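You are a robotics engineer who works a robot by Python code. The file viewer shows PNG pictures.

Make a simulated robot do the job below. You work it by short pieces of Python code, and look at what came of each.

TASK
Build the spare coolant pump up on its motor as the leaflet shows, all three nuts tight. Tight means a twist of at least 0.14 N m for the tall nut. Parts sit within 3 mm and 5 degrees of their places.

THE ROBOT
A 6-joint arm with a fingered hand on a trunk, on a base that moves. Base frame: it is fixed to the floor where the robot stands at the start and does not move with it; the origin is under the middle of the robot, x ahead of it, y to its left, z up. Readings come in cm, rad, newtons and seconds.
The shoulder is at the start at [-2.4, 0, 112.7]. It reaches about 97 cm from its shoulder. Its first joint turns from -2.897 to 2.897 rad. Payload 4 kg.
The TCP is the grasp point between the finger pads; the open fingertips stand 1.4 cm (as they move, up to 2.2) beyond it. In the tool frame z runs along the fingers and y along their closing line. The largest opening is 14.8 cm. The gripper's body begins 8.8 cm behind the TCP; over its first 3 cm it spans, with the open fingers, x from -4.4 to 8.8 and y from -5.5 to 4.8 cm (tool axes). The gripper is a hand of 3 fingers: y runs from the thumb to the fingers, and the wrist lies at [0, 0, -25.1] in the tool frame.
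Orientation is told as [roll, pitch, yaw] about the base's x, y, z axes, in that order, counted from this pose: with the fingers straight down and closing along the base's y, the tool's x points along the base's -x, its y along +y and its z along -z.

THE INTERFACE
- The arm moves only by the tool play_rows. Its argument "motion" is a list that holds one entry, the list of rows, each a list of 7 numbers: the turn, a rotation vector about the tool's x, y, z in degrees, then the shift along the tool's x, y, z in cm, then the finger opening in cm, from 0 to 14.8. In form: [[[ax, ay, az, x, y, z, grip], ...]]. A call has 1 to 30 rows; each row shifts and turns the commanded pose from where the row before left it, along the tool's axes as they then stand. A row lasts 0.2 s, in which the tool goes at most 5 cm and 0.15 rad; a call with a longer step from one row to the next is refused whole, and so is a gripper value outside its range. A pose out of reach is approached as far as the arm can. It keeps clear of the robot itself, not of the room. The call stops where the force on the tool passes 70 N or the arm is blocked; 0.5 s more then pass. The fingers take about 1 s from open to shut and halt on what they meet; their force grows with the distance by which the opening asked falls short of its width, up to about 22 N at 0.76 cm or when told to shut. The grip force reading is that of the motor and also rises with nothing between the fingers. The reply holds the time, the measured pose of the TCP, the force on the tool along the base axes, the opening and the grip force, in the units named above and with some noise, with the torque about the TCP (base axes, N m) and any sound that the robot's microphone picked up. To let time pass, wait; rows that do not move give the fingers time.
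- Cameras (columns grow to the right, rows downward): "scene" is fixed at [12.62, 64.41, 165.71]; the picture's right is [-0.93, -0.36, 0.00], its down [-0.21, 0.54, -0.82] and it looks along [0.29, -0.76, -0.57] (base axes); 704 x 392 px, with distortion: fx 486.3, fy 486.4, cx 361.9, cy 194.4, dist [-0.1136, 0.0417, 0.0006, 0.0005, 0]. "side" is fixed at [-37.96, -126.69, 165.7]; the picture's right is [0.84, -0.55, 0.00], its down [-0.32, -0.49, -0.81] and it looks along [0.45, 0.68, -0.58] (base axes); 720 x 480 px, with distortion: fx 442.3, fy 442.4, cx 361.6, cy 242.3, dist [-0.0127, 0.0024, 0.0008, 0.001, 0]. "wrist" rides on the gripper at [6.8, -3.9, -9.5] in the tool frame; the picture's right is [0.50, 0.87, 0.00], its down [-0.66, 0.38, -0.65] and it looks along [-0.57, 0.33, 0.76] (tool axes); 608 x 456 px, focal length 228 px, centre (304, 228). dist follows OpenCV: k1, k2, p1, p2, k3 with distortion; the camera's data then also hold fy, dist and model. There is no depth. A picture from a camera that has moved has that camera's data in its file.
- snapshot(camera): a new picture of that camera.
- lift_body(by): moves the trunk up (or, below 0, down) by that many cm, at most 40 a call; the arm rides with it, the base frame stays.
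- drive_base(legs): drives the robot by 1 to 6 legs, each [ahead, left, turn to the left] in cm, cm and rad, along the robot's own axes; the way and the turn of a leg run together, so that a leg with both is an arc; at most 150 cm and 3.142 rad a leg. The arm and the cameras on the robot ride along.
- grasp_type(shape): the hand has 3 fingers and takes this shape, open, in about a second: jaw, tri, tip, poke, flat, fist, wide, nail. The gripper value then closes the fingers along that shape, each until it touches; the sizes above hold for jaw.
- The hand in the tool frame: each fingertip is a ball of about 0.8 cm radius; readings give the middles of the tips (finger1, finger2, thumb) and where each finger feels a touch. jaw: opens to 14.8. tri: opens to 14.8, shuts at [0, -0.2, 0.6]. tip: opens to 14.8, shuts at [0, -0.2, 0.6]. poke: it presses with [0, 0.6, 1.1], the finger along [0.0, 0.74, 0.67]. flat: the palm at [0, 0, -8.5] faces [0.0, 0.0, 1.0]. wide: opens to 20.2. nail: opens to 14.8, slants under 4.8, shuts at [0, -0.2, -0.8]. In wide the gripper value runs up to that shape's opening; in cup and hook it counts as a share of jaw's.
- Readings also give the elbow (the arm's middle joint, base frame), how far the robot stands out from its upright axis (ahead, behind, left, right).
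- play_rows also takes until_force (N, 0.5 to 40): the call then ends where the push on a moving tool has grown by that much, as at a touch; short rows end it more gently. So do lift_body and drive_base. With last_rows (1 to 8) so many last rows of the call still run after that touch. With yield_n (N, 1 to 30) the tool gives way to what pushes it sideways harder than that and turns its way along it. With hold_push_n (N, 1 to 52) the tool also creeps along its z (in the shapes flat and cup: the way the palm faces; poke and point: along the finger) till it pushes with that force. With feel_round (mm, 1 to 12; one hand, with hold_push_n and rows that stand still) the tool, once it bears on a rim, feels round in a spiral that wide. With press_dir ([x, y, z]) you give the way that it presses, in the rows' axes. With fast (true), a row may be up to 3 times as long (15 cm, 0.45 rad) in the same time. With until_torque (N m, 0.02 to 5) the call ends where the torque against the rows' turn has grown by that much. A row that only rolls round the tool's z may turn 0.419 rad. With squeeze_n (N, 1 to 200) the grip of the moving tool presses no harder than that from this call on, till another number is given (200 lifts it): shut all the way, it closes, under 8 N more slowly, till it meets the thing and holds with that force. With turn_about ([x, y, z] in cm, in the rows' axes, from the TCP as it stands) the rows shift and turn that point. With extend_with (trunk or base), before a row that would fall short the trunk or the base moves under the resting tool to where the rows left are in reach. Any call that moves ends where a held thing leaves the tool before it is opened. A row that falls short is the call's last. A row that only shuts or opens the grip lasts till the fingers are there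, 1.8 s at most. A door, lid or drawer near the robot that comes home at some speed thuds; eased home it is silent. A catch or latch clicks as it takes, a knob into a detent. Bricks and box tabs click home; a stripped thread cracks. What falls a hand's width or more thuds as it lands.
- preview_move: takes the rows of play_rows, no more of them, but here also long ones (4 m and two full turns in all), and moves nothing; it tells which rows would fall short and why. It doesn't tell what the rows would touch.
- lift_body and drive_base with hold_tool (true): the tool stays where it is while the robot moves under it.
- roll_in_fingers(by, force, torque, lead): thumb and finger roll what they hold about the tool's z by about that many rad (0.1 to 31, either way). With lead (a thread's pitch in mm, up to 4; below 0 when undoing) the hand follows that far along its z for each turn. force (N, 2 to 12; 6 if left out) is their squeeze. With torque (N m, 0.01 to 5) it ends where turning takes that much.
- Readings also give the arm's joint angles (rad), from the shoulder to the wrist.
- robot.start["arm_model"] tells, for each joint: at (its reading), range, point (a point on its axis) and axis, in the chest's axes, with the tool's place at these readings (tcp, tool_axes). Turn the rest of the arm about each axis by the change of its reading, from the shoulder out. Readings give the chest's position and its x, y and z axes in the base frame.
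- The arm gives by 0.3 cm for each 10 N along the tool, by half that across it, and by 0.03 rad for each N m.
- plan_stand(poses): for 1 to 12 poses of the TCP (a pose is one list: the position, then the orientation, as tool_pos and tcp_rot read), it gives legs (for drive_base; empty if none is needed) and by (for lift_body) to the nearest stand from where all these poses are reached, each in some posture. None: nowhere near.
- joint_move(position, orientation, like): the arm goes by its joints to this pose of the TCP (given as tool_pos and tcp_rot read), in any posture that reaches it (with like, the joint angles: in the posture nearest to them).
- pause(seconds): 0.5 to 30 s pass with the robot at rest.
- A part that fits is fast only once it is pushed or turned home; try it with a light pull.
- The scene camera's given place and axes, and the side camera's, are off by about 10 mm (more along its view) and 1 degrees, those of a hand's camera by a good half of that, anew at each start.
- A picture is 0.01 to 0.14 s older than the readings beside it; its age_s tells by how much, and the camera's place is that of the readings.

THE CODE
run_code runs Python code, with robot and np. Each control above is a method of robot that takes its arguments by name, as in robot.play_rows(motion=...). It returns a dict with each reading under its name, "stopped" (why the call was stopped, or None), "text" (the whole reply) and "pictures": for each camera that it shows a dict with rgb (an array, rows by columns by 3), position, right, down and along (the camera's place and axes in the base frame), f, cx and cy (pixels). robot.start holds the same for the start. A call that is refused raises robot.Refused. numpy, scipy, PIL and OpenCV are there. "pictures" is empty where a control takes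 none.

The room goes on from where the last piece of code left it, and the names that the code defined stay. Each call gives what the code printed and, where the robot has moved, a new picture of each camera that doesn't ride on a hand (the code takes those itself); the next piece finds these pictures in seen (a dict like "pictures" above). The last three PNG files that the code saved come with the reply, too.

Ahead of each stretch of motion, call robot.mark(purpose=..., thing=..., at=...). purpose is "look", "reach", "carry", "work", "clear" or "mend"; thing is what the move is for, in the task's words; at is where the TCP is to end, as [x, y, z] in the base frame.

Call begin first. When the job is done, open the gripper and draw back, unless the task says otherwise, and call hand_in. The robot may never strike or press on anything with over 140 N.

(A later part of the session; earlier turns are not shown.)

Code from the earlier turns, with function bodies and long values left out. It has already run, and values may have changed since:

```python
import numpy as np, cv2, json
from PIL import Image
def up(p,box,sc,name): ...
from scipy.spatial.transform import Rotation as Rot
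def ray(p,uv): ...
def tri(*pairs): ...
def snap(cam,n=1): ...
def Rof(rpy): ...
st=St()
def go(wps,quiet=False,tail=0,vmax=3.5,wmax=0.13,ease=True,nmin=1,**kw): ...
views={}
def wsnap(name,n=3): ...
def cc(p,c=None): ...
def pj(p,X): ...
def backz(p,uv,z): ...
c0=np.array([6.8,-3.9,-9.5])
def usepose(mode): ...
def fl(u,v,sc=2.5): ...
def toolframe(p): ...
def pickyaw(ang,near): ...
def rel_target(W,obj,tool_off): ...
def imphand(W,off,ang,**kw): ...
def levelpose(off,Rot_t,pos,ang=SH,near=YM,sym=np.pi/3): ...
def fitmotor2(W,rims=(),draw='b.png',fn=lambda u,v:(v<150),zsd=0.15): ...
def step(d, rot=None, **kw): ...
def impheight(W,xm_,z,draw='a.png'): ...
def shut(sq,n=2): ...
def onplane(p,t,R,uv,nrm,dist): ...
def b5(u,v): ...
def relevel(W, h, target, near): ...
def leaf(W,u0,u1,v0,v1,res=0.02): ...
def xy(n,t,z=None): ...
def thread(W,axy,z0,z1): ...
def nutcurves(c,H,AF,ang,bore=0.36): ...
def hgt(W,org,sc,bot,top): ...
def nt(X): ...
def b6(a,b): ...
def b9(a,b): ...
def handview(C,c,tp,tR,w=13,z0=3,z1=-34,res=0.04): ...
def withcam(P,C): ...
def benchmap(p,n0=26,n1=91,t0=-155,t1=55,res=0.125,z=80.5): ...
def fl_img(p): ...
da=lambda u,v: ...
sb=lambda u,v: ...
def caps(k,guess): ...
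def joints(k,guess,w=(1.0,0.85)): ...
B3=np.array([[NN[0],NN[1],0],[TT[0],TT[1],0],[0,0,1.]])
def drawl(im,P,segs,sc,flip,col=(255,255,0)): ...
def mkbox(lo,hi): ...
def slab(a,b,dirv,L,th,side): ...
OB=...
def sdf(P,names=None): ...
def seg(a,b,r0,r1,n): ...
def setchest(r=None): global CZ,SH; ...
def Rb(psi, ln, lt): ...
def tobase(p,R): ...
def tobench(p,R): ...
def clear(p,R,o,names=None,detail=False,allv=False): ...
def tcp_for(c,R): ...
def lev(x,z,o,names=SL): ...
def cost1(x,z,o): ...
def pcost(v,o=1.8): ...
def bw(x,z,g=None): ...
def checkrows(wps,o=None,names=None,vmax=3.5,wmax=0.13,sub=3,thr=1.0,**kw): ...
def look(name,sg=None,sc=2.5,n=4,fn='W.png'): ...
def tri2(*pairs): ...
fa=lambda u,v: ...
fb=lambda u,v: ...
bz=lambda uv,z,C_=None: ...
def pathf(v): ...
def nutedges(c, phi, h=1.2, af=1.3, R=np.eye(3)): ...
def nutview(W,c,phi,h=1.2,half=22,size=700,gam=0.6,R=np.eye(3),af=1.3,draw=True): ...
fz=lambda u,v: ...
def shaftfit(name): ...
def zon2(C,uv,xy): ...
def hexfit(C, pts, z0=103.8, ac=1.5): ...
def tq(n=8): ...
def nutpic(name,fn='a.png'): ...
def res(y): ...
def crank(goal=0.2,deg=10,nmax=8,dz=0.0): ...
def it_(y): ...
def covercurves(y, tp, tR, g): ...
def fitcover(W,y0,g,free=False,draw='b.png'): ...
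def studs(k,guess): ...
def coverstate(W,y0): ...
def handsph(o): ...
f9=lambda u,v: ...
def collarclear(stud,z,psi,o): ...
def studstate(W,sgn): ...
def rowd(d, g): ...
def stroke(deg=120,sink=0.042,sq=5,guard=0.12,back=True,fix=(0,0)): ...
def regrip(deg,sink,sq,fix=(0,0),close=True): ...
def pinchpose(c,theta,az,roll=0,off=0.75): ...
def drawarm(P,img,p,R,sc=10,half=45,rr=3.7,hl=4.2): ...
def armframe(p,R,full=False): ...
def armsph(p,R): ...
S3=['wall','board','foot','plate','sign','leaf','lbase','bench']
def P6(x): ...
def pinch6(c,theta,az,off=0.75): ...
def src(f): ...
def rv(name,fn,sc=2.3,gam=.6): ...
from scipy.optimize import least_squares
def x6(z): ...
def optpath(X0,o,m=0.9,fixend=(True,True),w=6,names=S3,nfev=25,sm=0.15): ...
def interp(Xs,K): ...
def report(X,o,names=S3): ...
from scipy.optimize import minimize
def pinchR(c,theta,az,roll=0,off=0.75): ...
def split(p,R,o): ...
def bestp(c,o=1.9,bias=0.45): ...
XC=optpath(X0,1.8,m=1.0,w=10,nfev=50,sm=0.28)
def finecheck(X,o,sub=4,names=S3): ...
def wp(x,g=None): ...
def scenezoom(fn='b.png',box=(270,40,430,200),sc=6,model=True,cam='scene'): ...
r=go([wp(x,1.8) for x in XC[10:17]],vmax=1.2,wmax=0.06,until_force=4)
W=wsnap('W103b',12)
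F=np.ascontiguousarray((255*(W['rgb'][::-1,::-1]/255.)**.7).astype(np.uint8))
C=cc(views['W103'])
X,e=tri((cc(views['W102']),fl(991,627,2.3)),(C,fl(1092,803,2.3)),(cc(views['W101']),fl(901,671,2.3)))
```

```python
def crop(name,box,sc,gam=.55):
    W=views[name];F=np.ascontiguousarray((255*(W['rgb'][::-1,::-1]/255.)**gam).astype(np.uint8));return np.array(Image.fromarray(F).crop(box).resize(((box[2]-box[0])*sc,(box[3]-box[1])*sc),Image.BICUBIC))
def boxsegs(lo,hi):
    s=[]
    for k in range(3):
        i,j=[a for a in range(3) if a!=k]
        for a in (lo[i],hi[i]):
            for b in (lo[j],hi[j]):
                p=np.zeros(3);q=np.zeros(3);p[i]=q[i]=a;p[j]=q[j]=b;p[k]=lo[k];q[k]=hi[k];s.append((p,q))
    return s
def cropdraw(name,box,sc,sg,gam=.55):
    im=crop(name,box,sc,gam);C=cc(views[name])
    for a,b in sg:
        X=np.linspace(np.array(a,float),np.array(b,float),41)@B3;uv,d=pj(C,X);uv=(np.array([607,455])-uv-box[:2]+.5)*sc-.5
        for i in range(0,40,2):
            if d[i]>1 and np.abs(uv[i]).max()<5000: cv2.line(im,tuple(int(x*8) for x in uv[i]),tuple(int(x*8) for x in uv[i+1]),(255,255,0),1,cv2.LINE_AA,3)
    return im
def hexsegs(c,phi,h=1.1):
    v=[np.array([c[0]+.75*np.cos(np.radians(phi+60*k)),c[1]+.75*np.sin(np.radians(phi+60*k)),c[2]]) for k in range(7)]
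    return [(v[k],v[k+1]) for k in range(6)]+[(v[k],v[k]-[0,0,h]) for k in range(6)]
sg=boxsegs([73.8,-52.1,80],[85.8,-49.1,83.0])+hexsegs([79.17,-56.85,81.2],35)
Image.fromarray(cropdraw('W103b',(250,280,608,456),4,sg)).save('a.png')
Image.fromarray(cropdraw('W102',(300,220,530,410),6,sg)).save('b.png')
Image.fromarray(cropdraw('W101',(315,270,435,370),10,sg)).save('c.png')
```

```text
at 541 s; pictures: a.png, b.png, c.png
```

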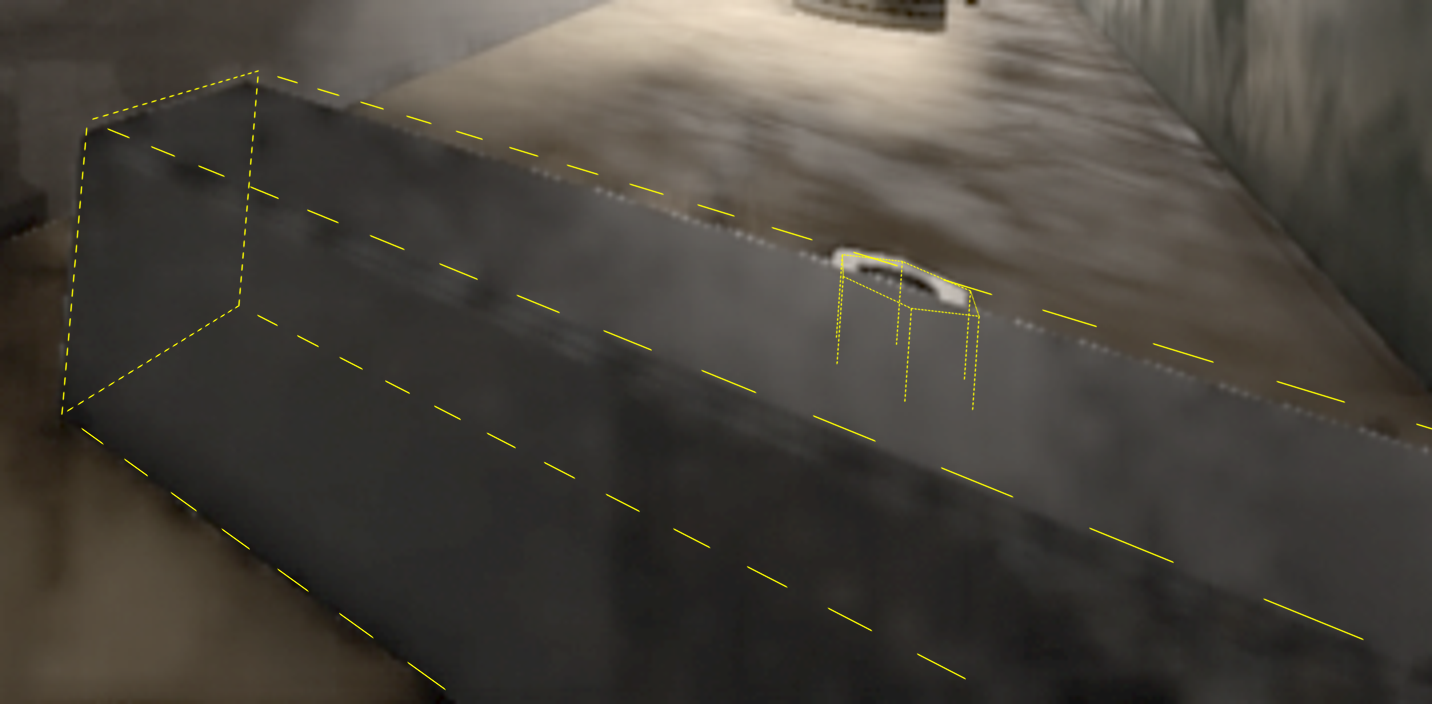

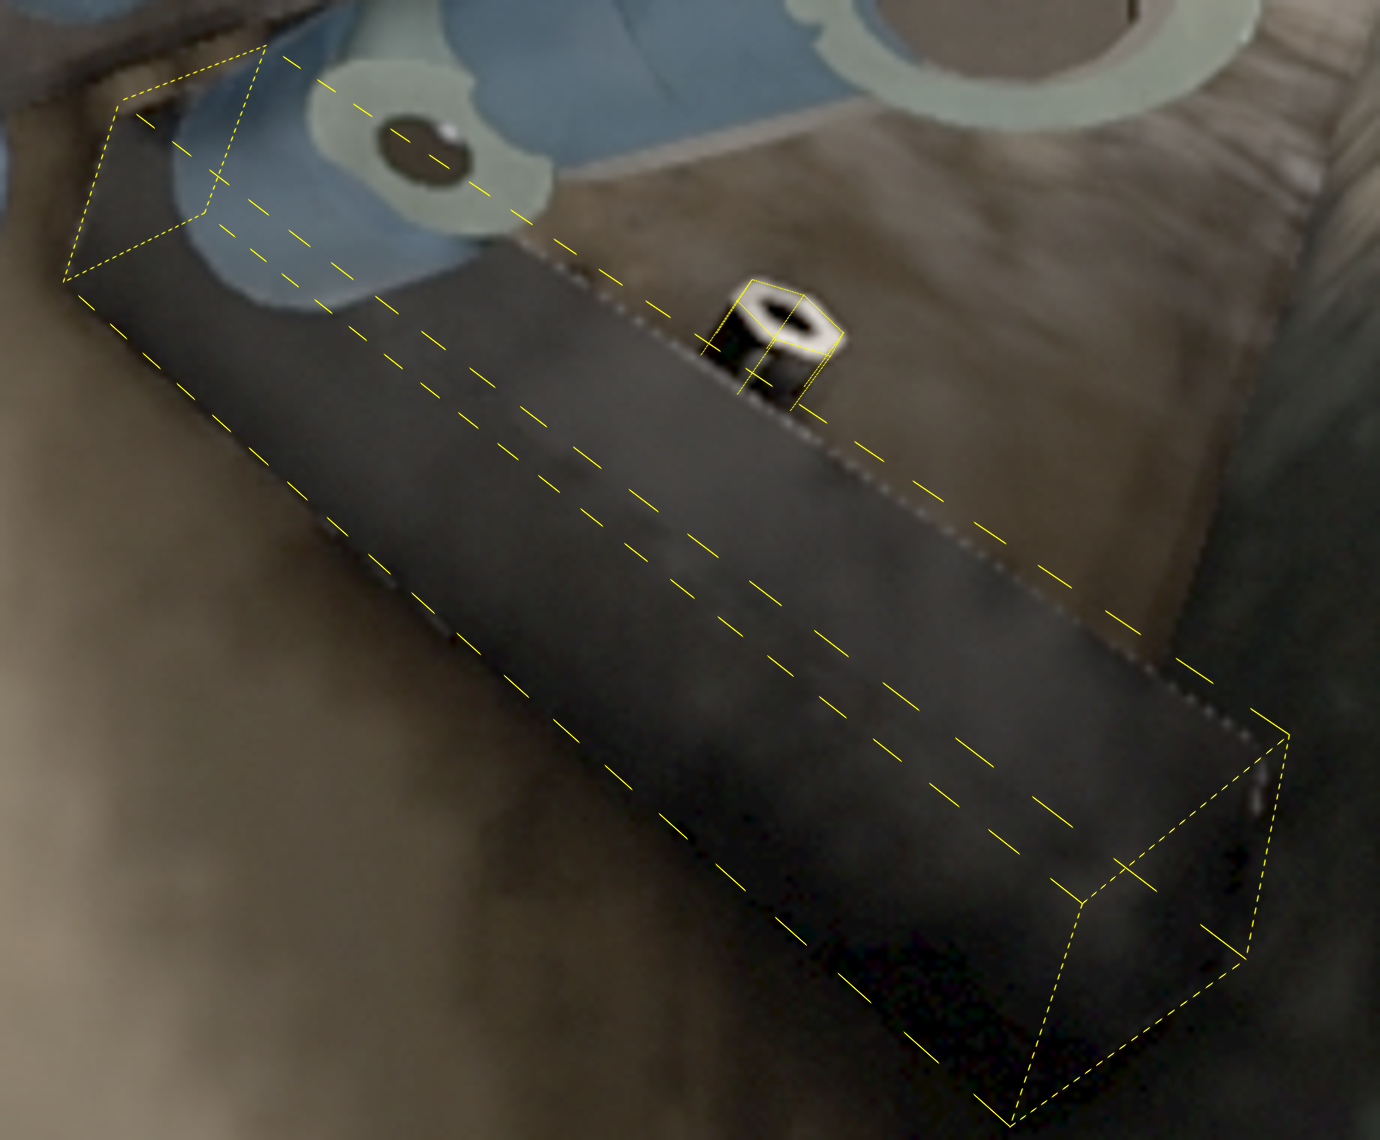

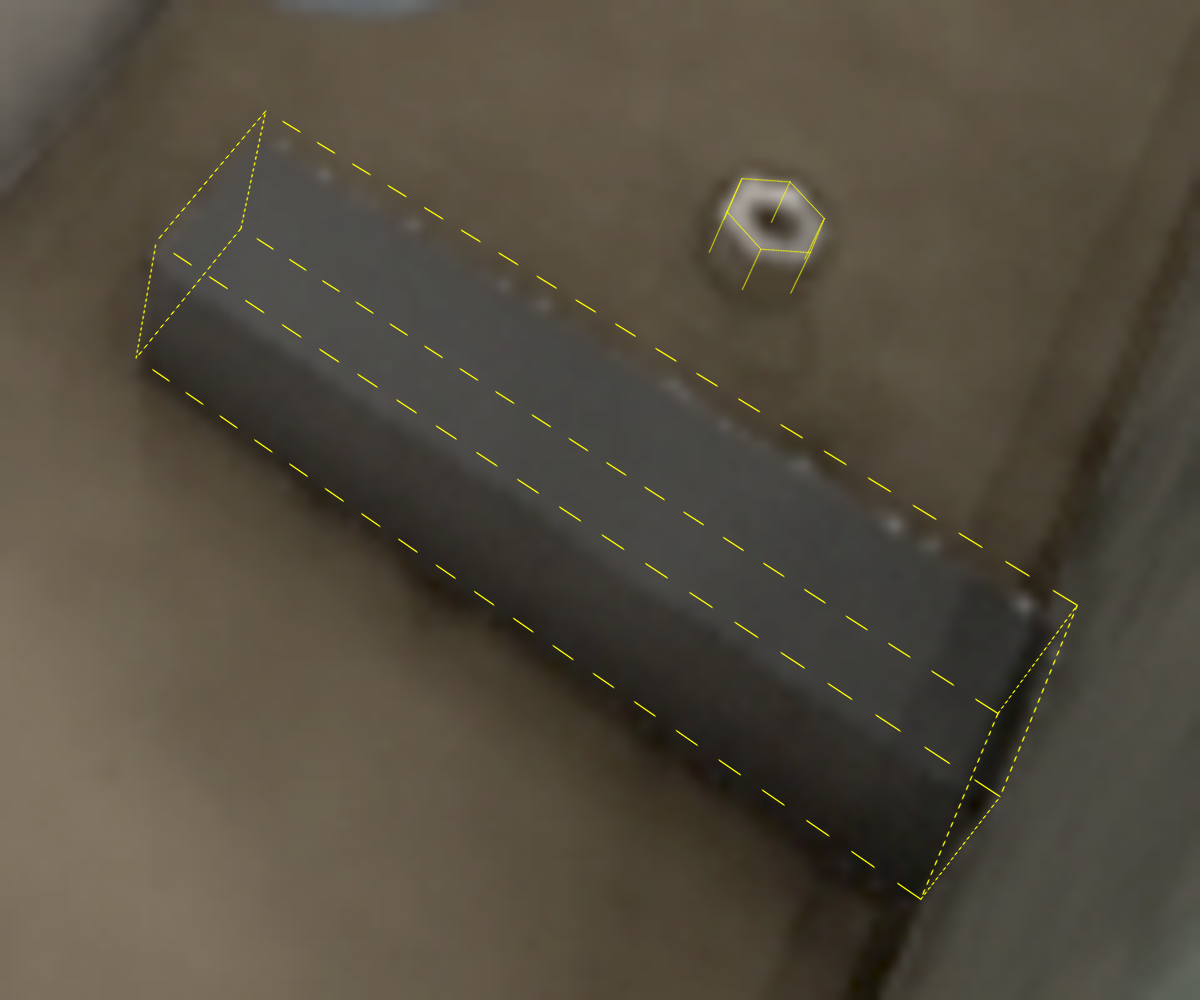

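```python
def cuv(u,v,box,sc): return (607-(box[0]+(u+.5)/sc-.5),455-(box[1]+(v+.5)/sc-.5))
obs=[('W103b',cuv(540,172,(250,280),4)),('W103b',cuv(1030,324,(250,280),4)),('W103b',cuv(1400,441,(250,280),4)),('W102',cuv(620,310,(300,220),6)),('W102',cuv(900,497,(300,220),6)),('W102',cuv(1230,725,(300,220),6)),('W101',cuv(410,222,(315,270),10)),('W101',cuv(800,463,(315,270),10)),('W101',cuv(1022,602,(315,270),10))]
def res(v):
    r=[]
    for w,uv in obs:
        o,d=ray(cc(views[w]),uv);o=B3@o;d=B3@d;nn=np.array([0,-d[2],d[1]]);nn/=np.linalg.norm(nn);r.append(nn@(np.array([0,v[0],v[1]])-o))
    return np.array(r)
s=least_squares(res,[-52,82.9]);print('foot edge',s.x.round(2),s.fun.round(2))
# nut: far corner and centre
X,e=tri((cc(views['W102']),cuv(789,318,(300,220),6)),(cc(views['W103b']),cuv(570,420,(440,325),16)),(cc(views['W101']),cuv(772,218,(315,270),10)));print('nut',(B3@X).round(2),e)
X,e=tri((cc(views['W102']),cuv(805,293,(300,220),6)),(cc(views['W103b']),cuv(565,315,(440,325),16)));print('far corner',(B3@X).round(2),e)
for z in (81.1,81.2,81.3): print(z,[(B3@backz(cc(views[w]),uv,z)[0]).round(2)[:2] for w,uv in (('W102',cuv(789,318,(300,220),6)),('W103b',cuv(565,315,(440,325),16)),('W103b',cuv(310,272,(440,325),16)),('W103b',cuv(835,455,(440,325),16)),('W101',cuv(772,218,(315,270),10)))])
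print([tobench(*toolframe(views[w]))[0].round(2) for w in ('W101','W102','W103b')])
```

```text
foot edge [-51.7   82.98] [-0.01  0.01  0.01 -0.03  0.01 -0.01  0.02  0.01 -0.02]
nut [ 79.13 -56.73  81.2 ] [0.03, 0.06, 0.04]
far corner [ 79.21 -57.72  81.16] [0.02, 0.02]
81.1 [array([ 79.17, -56.98]), array([ 79.25, -57.98]), array([ 79.93, -57.65]), array([ 78.56, -57.45]), array([ 79.19, -56.84])]
81.2 [array([ 79.16, -56.8 ]), array([ 79.25, -57.69]), array([ 79.92, -57.36]), array([ 78.57, -57.16]), array([ 79.18, -56.76])]
81.3 [array([ 79.15, -56.62]), array([ 79.25, -57.39]), array([ 79.9 , -57.07]), array([ 78.58, -56.87]), array([ 79.18, -56.67])]
[array([ 82.28, -38.45, 103.98]), array([ 83.66, -45.16,  86.37]), array([ 85.74, -51.43,  86.69])]
at 541 s; pictures: none, as the robot has not moved
```

```python
OB['foot']=mkbox([73.8,-51.7,80],[85.85,-49.05,83.0])
N3=np.array([79.2,-56.88,81.2])
def lowest(n,t,o,fc=0.0,ac=0.4,bc=0.1):
    off=(0.8+o/2)/2
    def parts(v):
        p,R=pinchR(np.array([n,t,v[0]]),v[1],v[2],off=off)
        H,_=handsph(o);P=p+H[:51,:3]@R.T;dd=sdf(P,['foot','board'])-H[:51,3]
        d,dist=clear(p,R,o,S3,allv=True)
        return np.array([dd[0,:17].min()-fc,dd[0,34:].min()-fc,dd[1].min()-bc,d[51:].min()-ac,71.2-dist])
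    best=None
    for x0 in ([82,48,90],[82,52,92],[82,56,92]):
        s=minimize(lambda v:v[0],x0,method='SLSQP',constraints=dict(type='ineq',fun=parts),options=dict(maxiter=60,eps=1e-3))
        if parts(s.x).min()>-0.02 and (best is None or s.fun<best.fun): best=s
    return None if best is None else (best.x.round(2),parts(best.x).round(2))
for n,t in ((79.2,-56.88),(79.2,-57.3),(79.7,-58),(80,-59),(80.2,-59.5),(80.2,-60),(80.2,-60.5),(80.2,-61)):
    for o in (0.6,1.4,1.9): print(n,t,o,lowest(n,t,o))
```

```text
79.2 -56.88 0.6 (array([81.86, 46.82, 91.27]), array([0.  , 0.  , 0.19, 0.  , 1.71]))
79.2 -56.88 1.4 (array([81.83, 47.22, 90.91]), array([0.05, 0.  , 0.  , 0.  , 1.6 ]))
79.2 -56.88 1.9 (array([81.94, 47.54, 89.1 ]), array([ 0.26,  0.  , -0.  ,  0.  ,  1.07]))
79.2 -57.3 0.6 (array([81.33, 46.74, 91.77]), array([0.  , 0.  , 0.16, 0.  , 1.65]))
79.2 -57.3 1.4 (array([81.29, 47.09, 90.91]), array([ 0.08,  0.  , -0.  ,  0.  ,  1.39]))
79.2 -57.3 1.9 (array([81.33, 47.29, 89.1 ]), array([0.24, 0.  , 0.  , 0.  , 0.84]))
79.7 -58 0.6 (array([80.69, 46.95, 90.2 ]), array([ 0.12, -0.  ,  0.78,  0.  ,  0.4 ]))
79.7 -58 1.4 (array([80.6 , 47.4 , 90.26]), array([ 0.13,  0.  ,  0.55, -0.  ,  0.4 ]))
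79.7 -58 1.9 (array([80.54, 48.36, 91.78]), array([ 0.  ,  0.  ,  0.29, -0.  ,  0.87]))
80 -59 0.6 (array([81.15, 50.19, 90.22]), array([ 0.83,  0.72,  1.07, -0.  , -0.  ]))
80 -59 1.4 (array([81.1 , 50.63, 90.25]), array([0.88, 0.76, 0.85, 0.  , 0.  ]))
80 -59 1.9 (array([81.07, 50.9 , 90.27]), array([ 0.91,  0.78,  0.71,  0.  , -0.  ]))
80.2 -59.5 0.6 (array([81.58, 51.94, 90.9 ]), array([ 1.26,  1.18,  1.22, -0.  ,  0.  ]))
80.2 -59.5 1.4 (array([81.53, 52.38, 90.93]), array([1.31, 1.23, 1.  , 0.  , 0.  ]))
80.2 -59.5 1.9 (array([81.49, 52.64, 90.95]), array([ 1.34,  1.25,  0.85,  0.  , -0.  ]))
80.2 -60 0.6 (array([82.02, 53.73, 91.  ]), array([ 1.68,  1.62,  1.21, -0.  ,  0.  ]))
80.2 -60 1.4 (array([82.94, 54.5 , 90.41]), array([ 2.43,  2.32,  1.04, -0.  , -0.  ]))
80.2 -60 1.9 (array([103.55,  43.15, 193.29]), array([20.85, 21.95,  2.63, -0.01,  3.79]))
80.2 -60.5 0.6 None
80.2 -60.5 1.4 (array([  100.69,  -306.47, -1257.5 ]), array([17.92, 19.57, -0.  , -0.  ,  8.88]))
80.2 -60.5 1.9 None
80.2 -61 0.6 (array([103.94, -46.46, -16.42]), array([22.5 , 21.76,  0.  , -0.  , 10.39]))
80.2 -61 1.4 (array([104.19, -46.21,  25.04]), array([22.84, 21.89,  0.  , -0.  ,  1.13]))
80.2 -61 1.9 (array([88.39, 65.34, 96.88]), array([6.19, 6.55, 0.39, 0.01, 3.09]))
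at 541 s; pictures: none, as the robot has not moved
```

```python
print('board face',(B3@backz(cc(views['W102']),cuv(1262,748,(300,220),6),82.98)[0]).round(2),(B3@backz(cc(views['W101']),cuv(1040,618,(315,270),10),82.98)[0]).round(2))
def pz(n,t,z,th,az,o=1.8): return pinch6(np.array([n,t,z]),th,az,off=(0.8+o/2)/2-0.05)
cands=[pz(79.25,-57.15,81.5,47.5,89.5),pz(79.25,-57.2,82.0,48.5,89.5),pz(79.3,-57.4,82.6,50.3,89.5),pz(79.6,-58,83.0,52.5,91)]
for x in cands: print(x.round(2),clear(*P6(x),1.8,S3,detail=1.1))
xpre=cands[-1]
X0=np.vstack([XC[16:-1],xpre]);X0=interp(X0,13)
XD=optpath(X0,1.8,m=1.0,w=10,nfev=60,sm=0.25);report(XD,1.8);finecheck(XD,1.8)
```

```text
board face [ 73.95 -51.69  82.98] [ 74.11 -51.64  82.98]
[ 79.25 -57.28  82.46  89.5    0.41  47.5 ] ([(-0.04, 'foot', 'f270'), (0.14, 'board', 'f270'), (0.16, 'foot', 'f30'), (0.58, 'plate', 'hous'), (0.66, 'bench', 'f30'), (0.67, 'bench', 'f270'), (0.81, 'board', 'palm'), (0.99, 'leaf', 'hous'), (1.05, 'board', 'fore')], np.float64(70.2))
[ 79.25 -57.32  82.96  89.5    0.42  48.5 ] ([(0.14, 'board', 'f270'), (0.18, 'foot', 'f270'), (0.37, 'foot', 'f30'), (0.58, 'plate', 'hous'), (0.73, 'leaf', 'hous'), (0.81, 'board', 'palm')], np.float64(70.1))
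[ 79.3  -57.49  83.57  89.5    0.44  50.3 ] ([(0.19, 'board', 'f270'), (0.42, 'leaf', 'hous'), (0.6, 'foot', 'f270'), (0.79, 'foot', 'f30'), (0.79, 'plate', 'hous'), (0.86, 'board', 'palm')], np.float64(70.1))
[ 79.6  -58.05  83.97  91.    -0.92  52.49] ([(0.36, 'leaf', 'hous'), (0.37, 'board', 'f270'), (0.95, 'board', 'palm'), (0.95, 'plate', 'hous')], np.float64(69.9))
[85.8, -51.4, 86.6, 130.7, -28.5, 41.4] 64.5 [(1.08, 'wall', 'f150'), (1.09, 'wall', 'f30'), (1.11, 'board', 'neck')]
[85.8, -52.6, 87.0, 131.3, -28.3, 44.6] 64.9 [(1.01, 'leaf', 'hous'), (1.01, 'wall', 'f150'), (1.01, 'wall', 'f30')]
[85.8, -53.8, 87.4, 131.8, -28.2, 47.5] 65.2 [(0.88, 'board', 'neck'), (0.88, 'plate', 'neck'), (0.95, 'leaf', 'hous')]
[85.8, -55.4, 87.5, 132.2, -27.5, 50.3] 65.9 [(0.65, 'board', 'neck'), (0.67, 'plate', 'neck'), (0.87, 'leaf', 'hous')]
[85.8, -57.1, 87.4, 131.6, -25.9, 53.1] 66.9 [(0.77, 'board', 'neck'), (0.77, 'plate', 'neck'), (0.79, 'leaf', 'hous')]
[85.6, -58.1, 86.9, 126.8, -24.4, 55.2] 67.5 [(0.78, 'leaf', 'hous'), (0.82, 'board', 'neck'), (0.83, 'plate', 'hous')]
[85.1, -58.4, 85.9, 117.1, -22.4, 54.9] 67.9 [(0.77, 'leaf', 'hous'), (0.85, 'plate', 'hous'), (0.86, 'board', 'neck')]
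[84.6, -58.6, 84.9, 109.6, -19.9, 54.4] 68.4 [(0.88, 'leaf', 'hous'), (0.92, 'foot', 'cam'), (0.93, 'plate', 'hous')]
[84.1, -58.9, 84.3, 105.4, -15.4, 54.3] 69.4 [(0.97, 'board', 'fore'), (0.97, 'leaf', 'hous'), (0.99, 'foot', 'cam')]
[83.1, -59.0, 83.9, 102.3, -11.0, 54.1] 70.1 [(1.05, 'board', 'fore'), (1.05, 'leaf', 'hous'), (1.09, 'foot', 'cam')]
[82.1, -58.9, 83.6, 98.7, -7.0, 53.6] 70.5 [(1.08, 'plate', 'hous'), (1.13, 'leaf', 'hous'), (1.15, 'board', 'fore')]
[81.0, -58.8, 83.6, 94.7, -3.2, 52.9] 70.8 [(0.93, 'plate', 'hous'), (1.18, 'board', 'fore'), (1.2, 'leaf', 'hous')]
[79.6, -58.1, 84.0, 91.0, -0.9, 52.5] 69.9 [(0.36, 'leaf', 'hous'), (0.37, 'board', 'f270'), (0.95, 'board', 'palm')]
[np.float64(1.03), np.float64(0.91), np.float64(0.7), np.float64(0.65), np.float64(0.76), np.float64(0.74), np.float64(0.77), np.float64(0.87), np.float64(0.97), np.float64(1.05), np.float64(0.96), np.float64(0.55)]
at 541 s; pictures: none, as the robot has not moved
```

```python
xpre=pz(80.0,-58.2,82.5,51.3,91);print(clear(*P6(xpre),1.8,S3,detail=1.1))
XD2=np.vstack([XD[:-1],xpre]);finecheck(XD2,1.8)
r=go([wp(x,1.8) for x in XD2[1:]],vmax=1.0,wmax=0.05,until_force=3,tail=2)
setchest();print(tobench(st.p,st.R)[0],tobench(r['tool_pos'],st.R)[0],B3@np.array(r['elbow']),armframe(*tobench(st.p,st.R),True)[5])
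W=wsnap('W104',8);usepose('pic');print(tobench(*toolframe(W))[0].round(2))
sg=boxsegs([73.9,-51.7,80],[85.85,-49.05,83.0])+hexsegs(N3,35)
Image.fromarray(cropdraw('W104',(0,0,608,456),2,sg)).save('a.png')
scenezoom()
```

```text
([(0.72, 'plate', 'hous'), (0.77, 'board', 'f270'), (0.99, 'leaf', 'hous')], np.float64(70.5))
[np.float64(1.03), np.float64(0.91), np.float64(0.7), np.float64(0.65), np.float64(0.76), np.float64(0.74), np.float64(0.77), np.float64(0.87), np.float64(0.97), np.float64(1.05), np.float64(0.96), np.float64(0.79)]
stopped: None | t=547.4 tool_pos=[64.32, -74.94, 83.62] tcp_rot=[0.554, -0.745, -2.526] ft_force=[-0.1, -0.4, 0.5] torque=[-0.03, -0.01, 0.0] opening=1.93 finger_force=0.0 fingertips=[[1.39, 0.85, 0.67], [-1.48, 0.89, 0.6], [0.03, -1.7, 0.59]] joint angles=[0.246, 1.302, 0.0, 0.696, -1.026, 1.026, 0.826]
    ['mean force: [-0.42, -0.05, 0.44]', "joints allow a turn about the tool's z of: [2.094, -3.84]", 'stops so far: 1']
[ 80.   -58.27  83.47] [ 79.94 -57.99  83.62] [ 49.18 -30.18 114.45] [ 49.27 -30.29 113.82]
[ 79.94 -58.14  83.59]
at 547 s; pictures: scene, side, a.png, b.png
```

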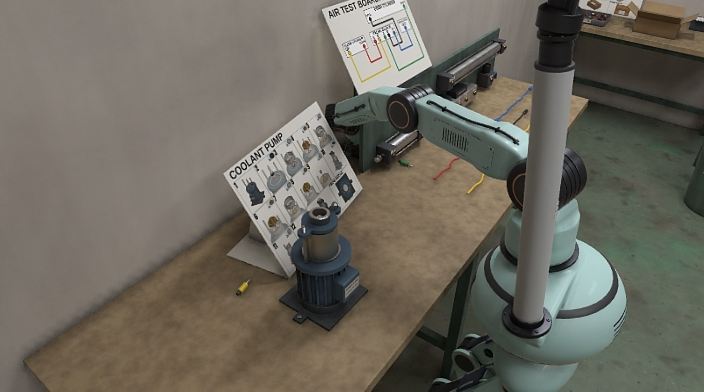

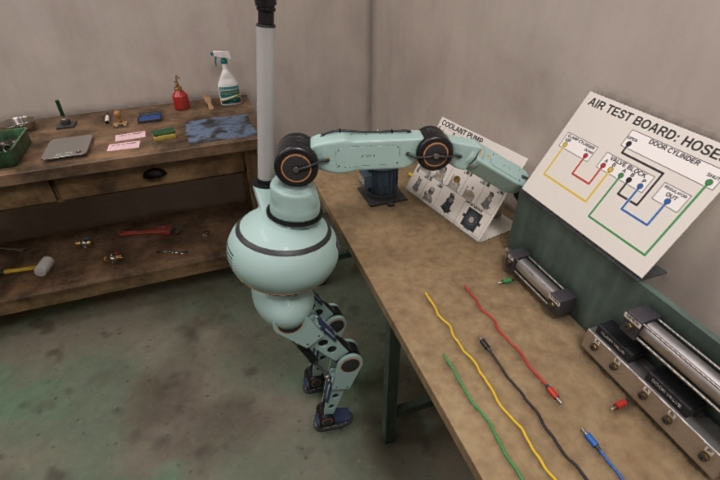

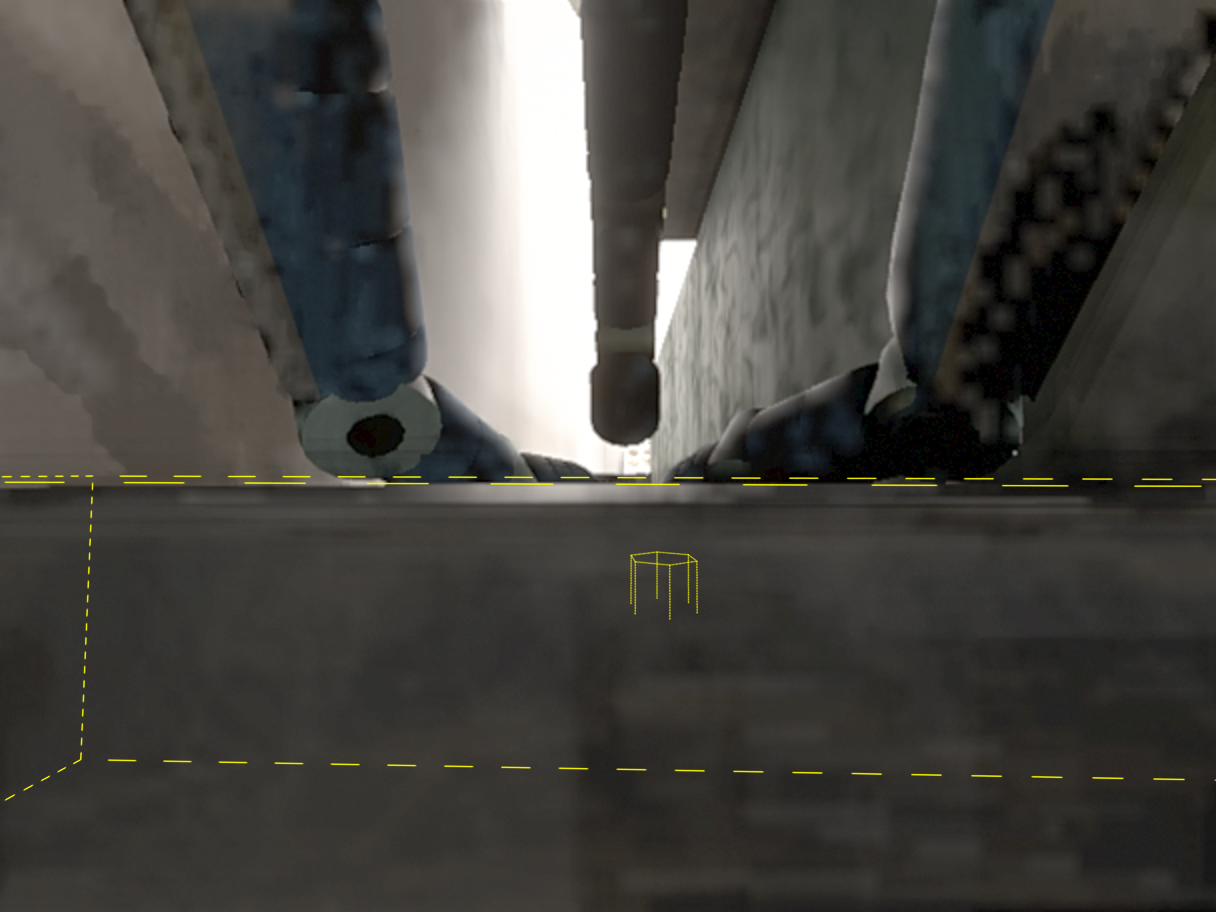

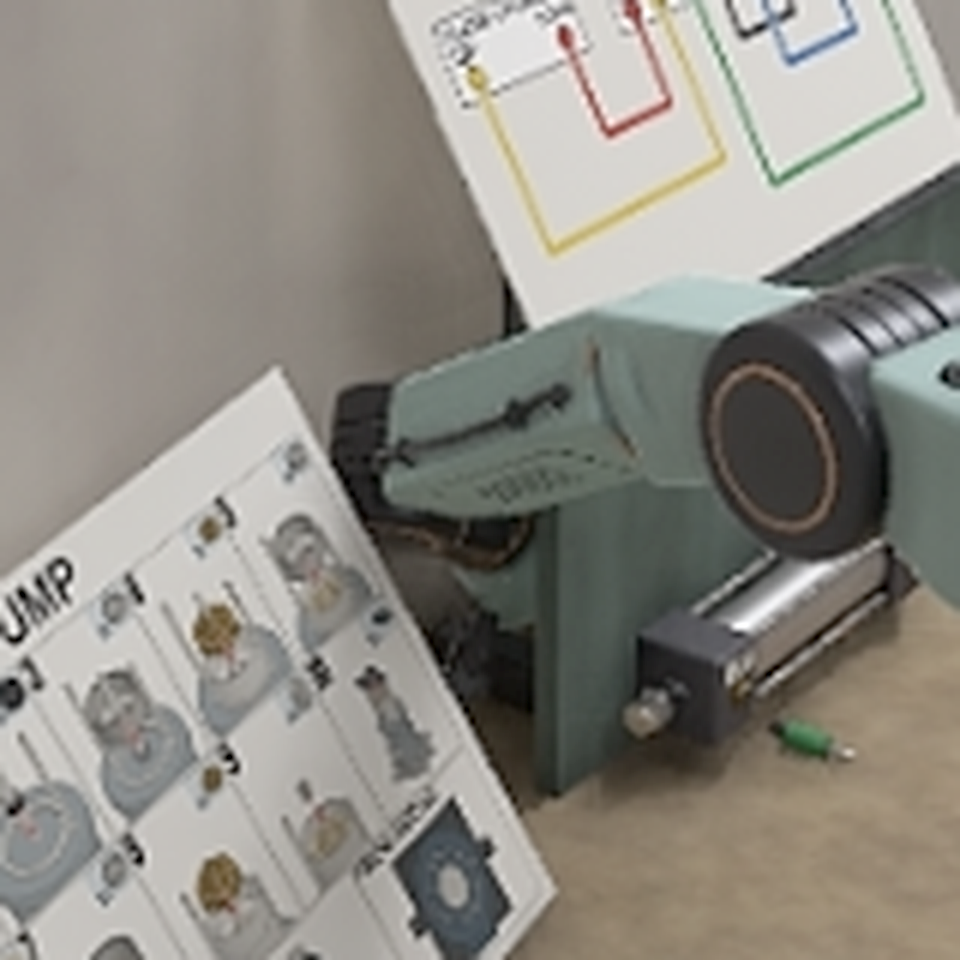

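```python
def avgpose(n=3,pr=True):
    rs=[st.last]+[robot.pause(seconds=0.5) for i in range(n-1)]
    p=np.mean([r['tool_pos'] for r in rs],0);R=Rot.from_matrix([Rof(r['tcp_rot']) for r in rs]).mean().as_matrix()
    st.last=rs[-1]
    if pr:
        print('readings',[tobench(r['tool_pos'],R)[0].round(2).tolist() for r in rs],'F',rs[-1].get('mean force'),'touch',rs[-1].get('touch'))
        print('avg',(B3@p).round(2),'cmd',(B3@st.p).round(2),'rot err deg(bench)',(B3@np.degrees(Rot.from_matrix(R@st.R.T).as_rotvec())).round(2))
    return p,R
def tipsb(p,R,r=None):
    r=r or st.last;T=np.array(r['fingertips']);X=(p+T@R.T)@B3.T;print('tips',X.round(2).tolist(),'mid',((X[0]+X[2])/2).round(2));return X
p,R=avgpose(4);tipsb(p,R);print(clear(*tobench(p,R),1.8,S3,detail=1.2))
```

```text
readings [[79.94, -57.99, 83.62], [79.93, -58.0, 83.61], [79.93, -58.0, 83.61], [79.93, -58.0, 83.61]] F [-0.14, -0.04, 0.2] touch None
avg [ 79.93 -58.    83.61] cmd [ 80.   -58.27  83.47] rot err deg(bench) [0.03 0.12 0.05]
tips [[81.36, -58.0, 82.58], [80.0, -59.54, 84.58], [78.46, -57.94, 82.57]] mid [ 79.91 -57.97  82.57]
([(0.69, 'board', 'f270'), (0.7, 'leaf', 'hous'), (0.75, 'plate', 'hous'), (1.05, 'foot', 'f270'), (1.05, 'foot', 'f30')], np.float64(70.3))
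at 549 s; pictures: scene, side
```

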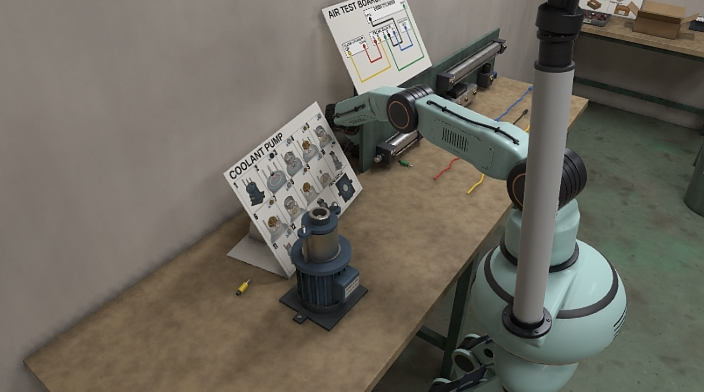

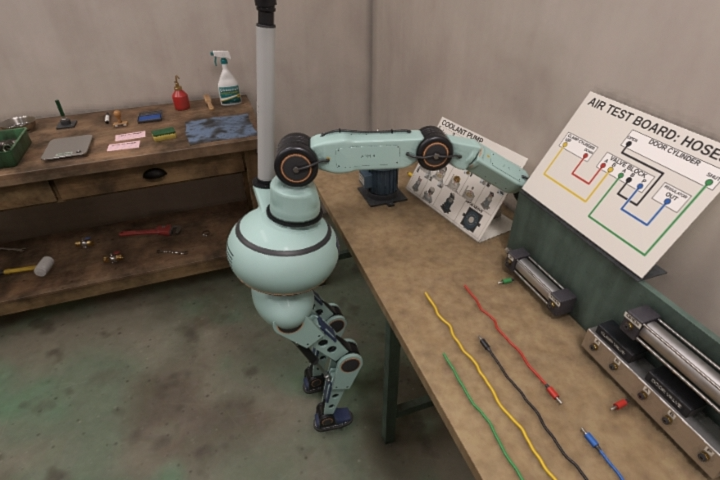

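```python
def where(name):
    W=wsnap(name,1);usepose('pic');p,R=toolframe(W);r=st.last;Rt=Rof(r['tcp_rot'])
    pp=np.array(W['pos_pic'])-Rt@c0
    print('cmd',(B3@st.p).round(2),'tool',(B3@np.array(r['tool_pos'])).round(2),'pic',(B3@p).round(2),'pic/Rt',(B3@pp).round(2))
    X=tipsb(pp,Rt);print(clear(*tobench(pp,Rt),max(st.grip,1.3),S3,detail=0.8));return pp,Rt,X
where('tmp')
print(views['tmp']['R_pic'],views['tmp']['pos_pic'])
r=go([wp(pz(79.55,-57.7,82.25,49.7,90),1.8),wp(pz(79.22,-57.35,82.0,48.4,89.3),1.8)],vmax=0.4,wmax=0.02,until_force=1.5,tail=2)
pp,Rt,X=where('W105')
```

```text
cmd [ 80.   -58.27  83.47] tool [ 79.93 -58.    83.61] pic [ 79.92 -58.14  83.57] pic/Rt [ 79.93 -58.14  83.59]
tips [[81.35, -58.15, 82.55], [79.99, -59.69, 84.56], [78.46, -58.08, 82.54]] mid [ 79.91 -58.11  82.55]
([(0.68, 'plate', 'hous'), (0.7, 'board', 'f270')], np.float64(70.4))
[[ 0.98 -0.21 -0.  ]
 [ 0.01  0.03  1.  ]
 [-0.21 -0.98  0.04]] [ 66.91 -63.05  83.42]
stopped: None | t=550.5 tool_pos=[63.62, -74.21, 83.06] tcp_rot=[0.512, -0.71, -2.535] ft_force=[0.4, -0.5, -0.1] torque=[-0.01, 0.02, 0.01] opening=1.93 finger_force=0.0 fingertips=[[1.39, 0.85, 0.67], [-1.48, 0.89, 0.6], [0.03, -1.7, 0.59]] joint angles=[0.248, 1.286, 0.0, 0.719, -0.967, 1.035, 0.822]
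    ['mean force: [0.22, -0.23, 0.38]', "joints allow a turn about the tool's z of: [2.094, -3.84]", 'stops so far: 1']
cmd [ 79.22 -57.47  82.96] tool [ 79.09 -57.45  83.06] pic [ 79.08 -57.49  83.19] pic/Rt [ 79.08 -57.49  83.22]
tips [[80.51, -57.5, 82.19], [79.09, -59.09, 84.12], [77.62, -57.33, 82.18]] mid [ 79.06 -57.42  82.18]
([(0.01, 'board', 'f270'), (0.33, 'plate', 'hous'), (0.45, 'foot', 'f270'), (0.69, 'foot', 'f30'), (0.71, 'board', 'palm')], np.float64(70.1))
at 551 s; pictures: scene, side
```

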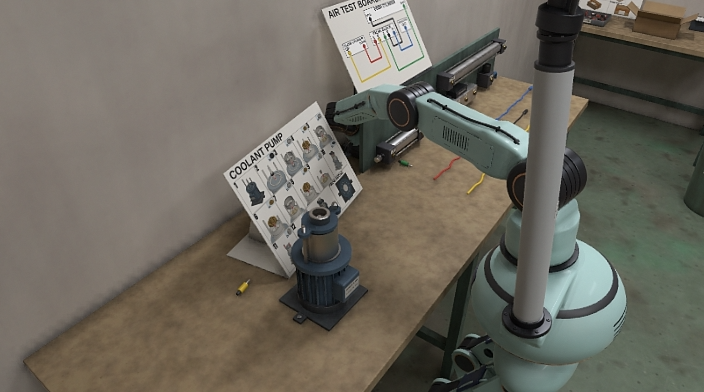

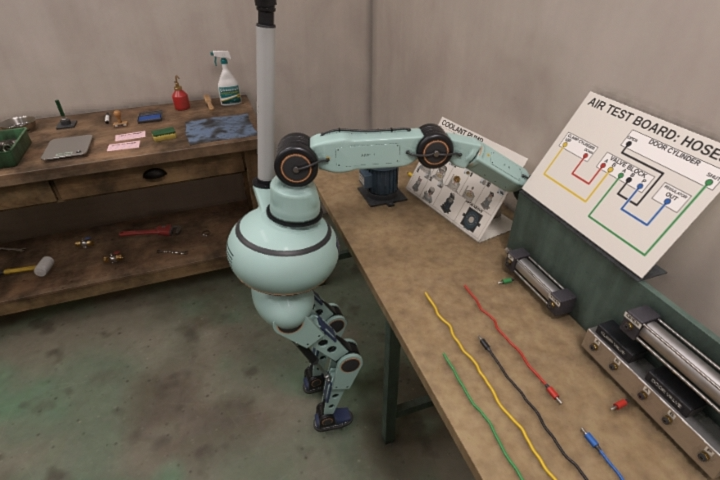

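```python
r=go([wp(pz(79.36,-57.12,81.38,47.6,89.3),1.8)],vmax=0.15,wmax=0.02,until_force=1.5,tail=2)
print(r.get('touch'))
pp,Rt,X=where('W106')
Image.fromarray(cropdraw('W106',(0,100,608,356),2,sg)).save('a.png')
```

```text
stopped: stopped in row 5: the force on the tool changed by as much as was asked; the commanded pose now lies on the row's line, as far along as the tool got | t=552.1 tool_pos=[63.76, -74.07, 82.69] tcp_rot=[0.5, -0.7, -2.53] ft_force=[-0.5, 0.9, 0.1] torque=[0.01, 0.03, 0.03] opening=1.76 finger_force=0.1 fingertips=[[1.39, 0.85, 0.67], [-1.48, 0.89, 0.6], [0.06, -1.84, 0.61]] joint angles=[0.248, 1.295, 0.0, 0.703, -0.951, 1.031, 0.81]
    ["joints allow a turn about the tool's z of: [2.094, -3.84]", 'stops so far: 1', "stopped in row 5: the force on the tool changed by as much as was asked; the commanded pose now lies on the row's line, as far along as the tool got"]
None
cmd [ 79.19 -57.28  82.69] tool [ 79.19 -57.28  82.69] pic [ 79.25 -57.44  82.69] pic/Rt [ 79.23 -57.44  82.7 ]
tips [[80.66, -57.44, 81.67], [79.24, -59.05, 83.58], [77.67, -57.21, 81.58]] mid [ 79.16 -57.33  81.63]
([(0.14, 'foot', 'f270'), (0.17, 'board', 'f270'), (0.42, 'foot', 'f30'), (0.49, 'plate', 'hous')], np.float64(70.4))
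at 552 s; pictures: scene, side, a.png
```

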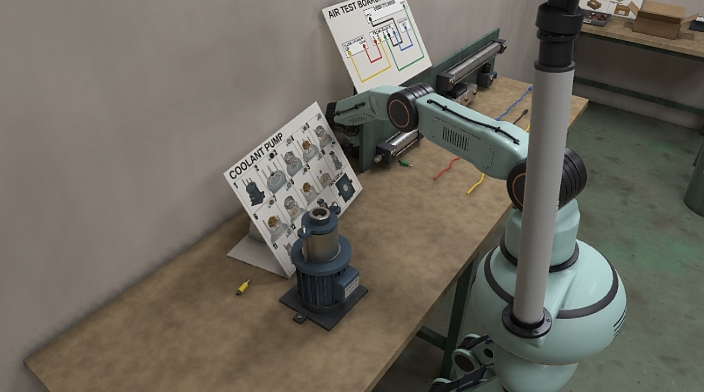

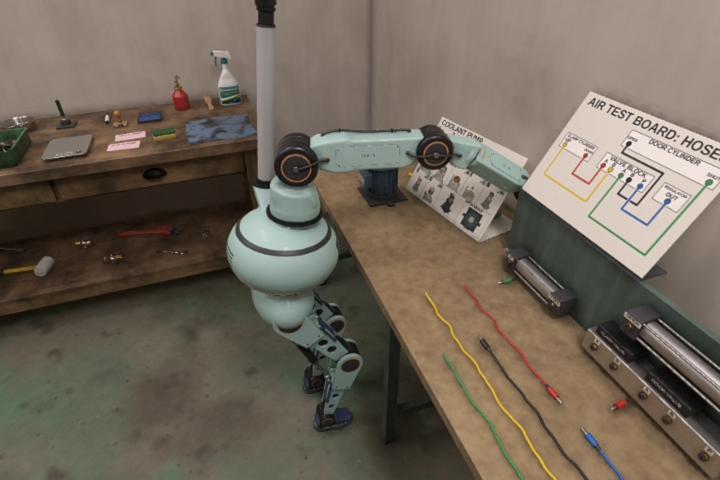

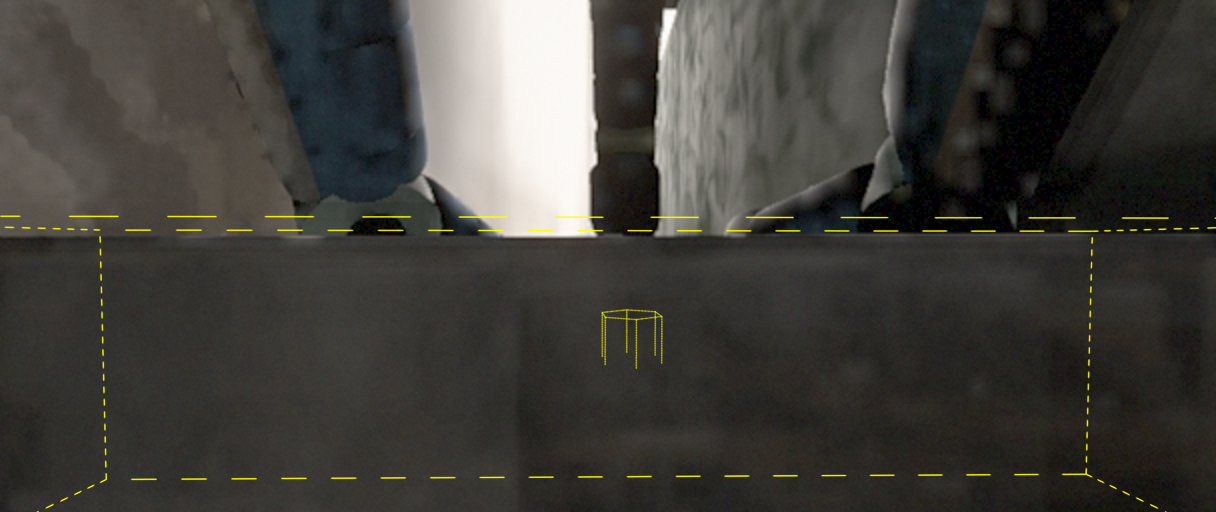

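```python
r=robot.pause(seconds=1.0);print(r['text']);st.last=r
print(B3@np.array(r['mean force']))
a=crop('W105',(130,150,540,250),3,.45);b=crop('W106',(130,150,540,250),3,.45);Image.fromarray(np.vstack([a,b])).save('a.png')
```

```text
t: 553.1
tool_pos: [63.75, -74.07, 82.69]
tcp_rot: [0.5, -0.7, -2.53]
ft_force: [-0.3, 0.7, -0.1]
mean force: [-0.05, -0.13, 0.22]
torque: [-0.02, -0.03, -0.01]
opening: 1.76
finger_force: 0.1
shape: tip
fingertips: [[1.39, 0.85, 0.67], [-1.48, 0.89, 0.6], [0.02, -1.74, 0.55]]
joint angles: [0.248, 1.295, 0.0, 0.703, -0.951, 1.033, 0.81]
elbow: [41.04, -40.98, 114.49]
trunk travel left (down, up): [-27.6, 4.0]
robot x, y, heading: [10.3, -24.09, -0.24]
stands out: [69.8, 27.7, 35.6, 38.7]
chest position: [4.79, -22.54, 113.14]
chest axes: [[0.9624, -0.238, -0.1306], [0.24, 0.9708, 0.0], [0.1268, -0.0314, 0.9914]]
stops so far: 1
[-0.02 -0.14  0.22]
at 553 s; pictures: scene, side, a.png
```

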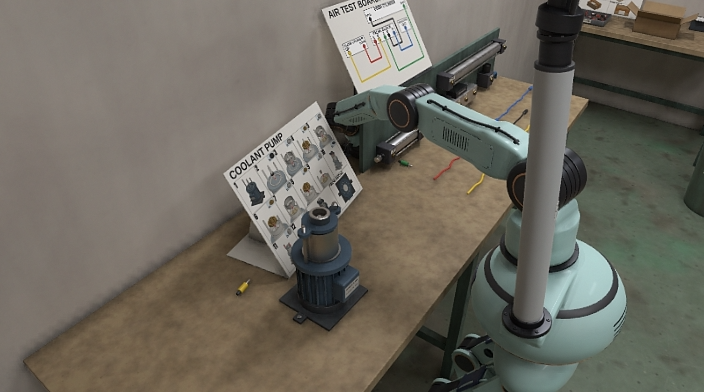

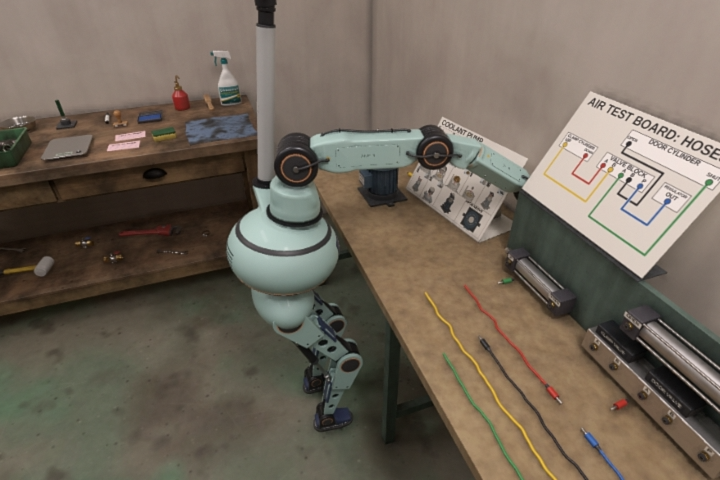

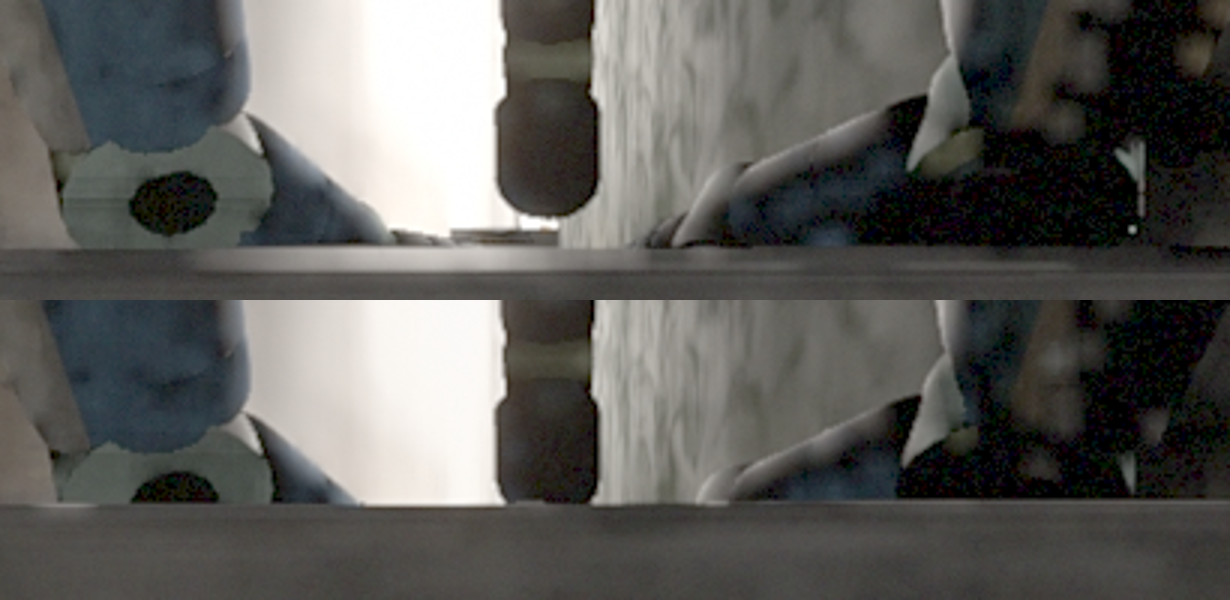

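```python
def pzr(n,t,z,th,az,roll,off=0.8):
    p,R=pinchpose(np.array([n,t,z]),th,az,roll=roll,off=off);return p,R
pb,Rb_=tobench(st.p,st.R);print('theta',np.degrees(np.arccos(-Rb_[2,2])).round(2),'az',np.degrees(np.arctan2(-Rb_[1,2],-Rb_[0,2])).round(1))
for roll in (-2,0,2):
    p,R=pzr(79.2,-57.2,81.2,46.8,89.5,roll);print(roll,p.round(2),clear(p,R,1.8,S3,detail=0.9))
```

```text
theta 47.84 az 88.7
-2 [ 79.2  -57.35  82.16] ([(-0.3, 'foot', 'f270'), (0.18, 'foot', 'f30'), (0.19, 'board', 'f270'), (0.33, 'bench', 'f270'), (0.4, 'bench', 'f30'), (0.42, 'plate', 'hous'), (0.77, 'board', 'palm'), (0.79, 'board', 'fore')], np.float64(70.2))
0 [ 79.2  -57.35  82.16] ([(-0.16, 'foot', 'f270'), (0.04, 'foot', 'f30'), (0.1, 'board', 'f270'), (0.36, 'bench', 'f270'), (0.36, 'bench', 'f30'), (0.42, 'plate', 'hous'), (0.76, 'board', 'palm'), (0.79, 'board', 'fore')], np.float64(70.2))
2 [ 79.2  -57.35  82.16] ([(-0.1, 'foot', 'f30'), (-0.02, 'foot', 'f270'), (0.01, 'board', 'f270'), (0.33, 'bench', 'f30'), (0.4, 'bench', 'f270'), (0.42, 'plate', 'hous'), (0.75, 'board', 'palm'), (0.79, 'board', 'fore')], np.float64(70.2))
at 553 s; pictures: none, as the robot has not moved
```

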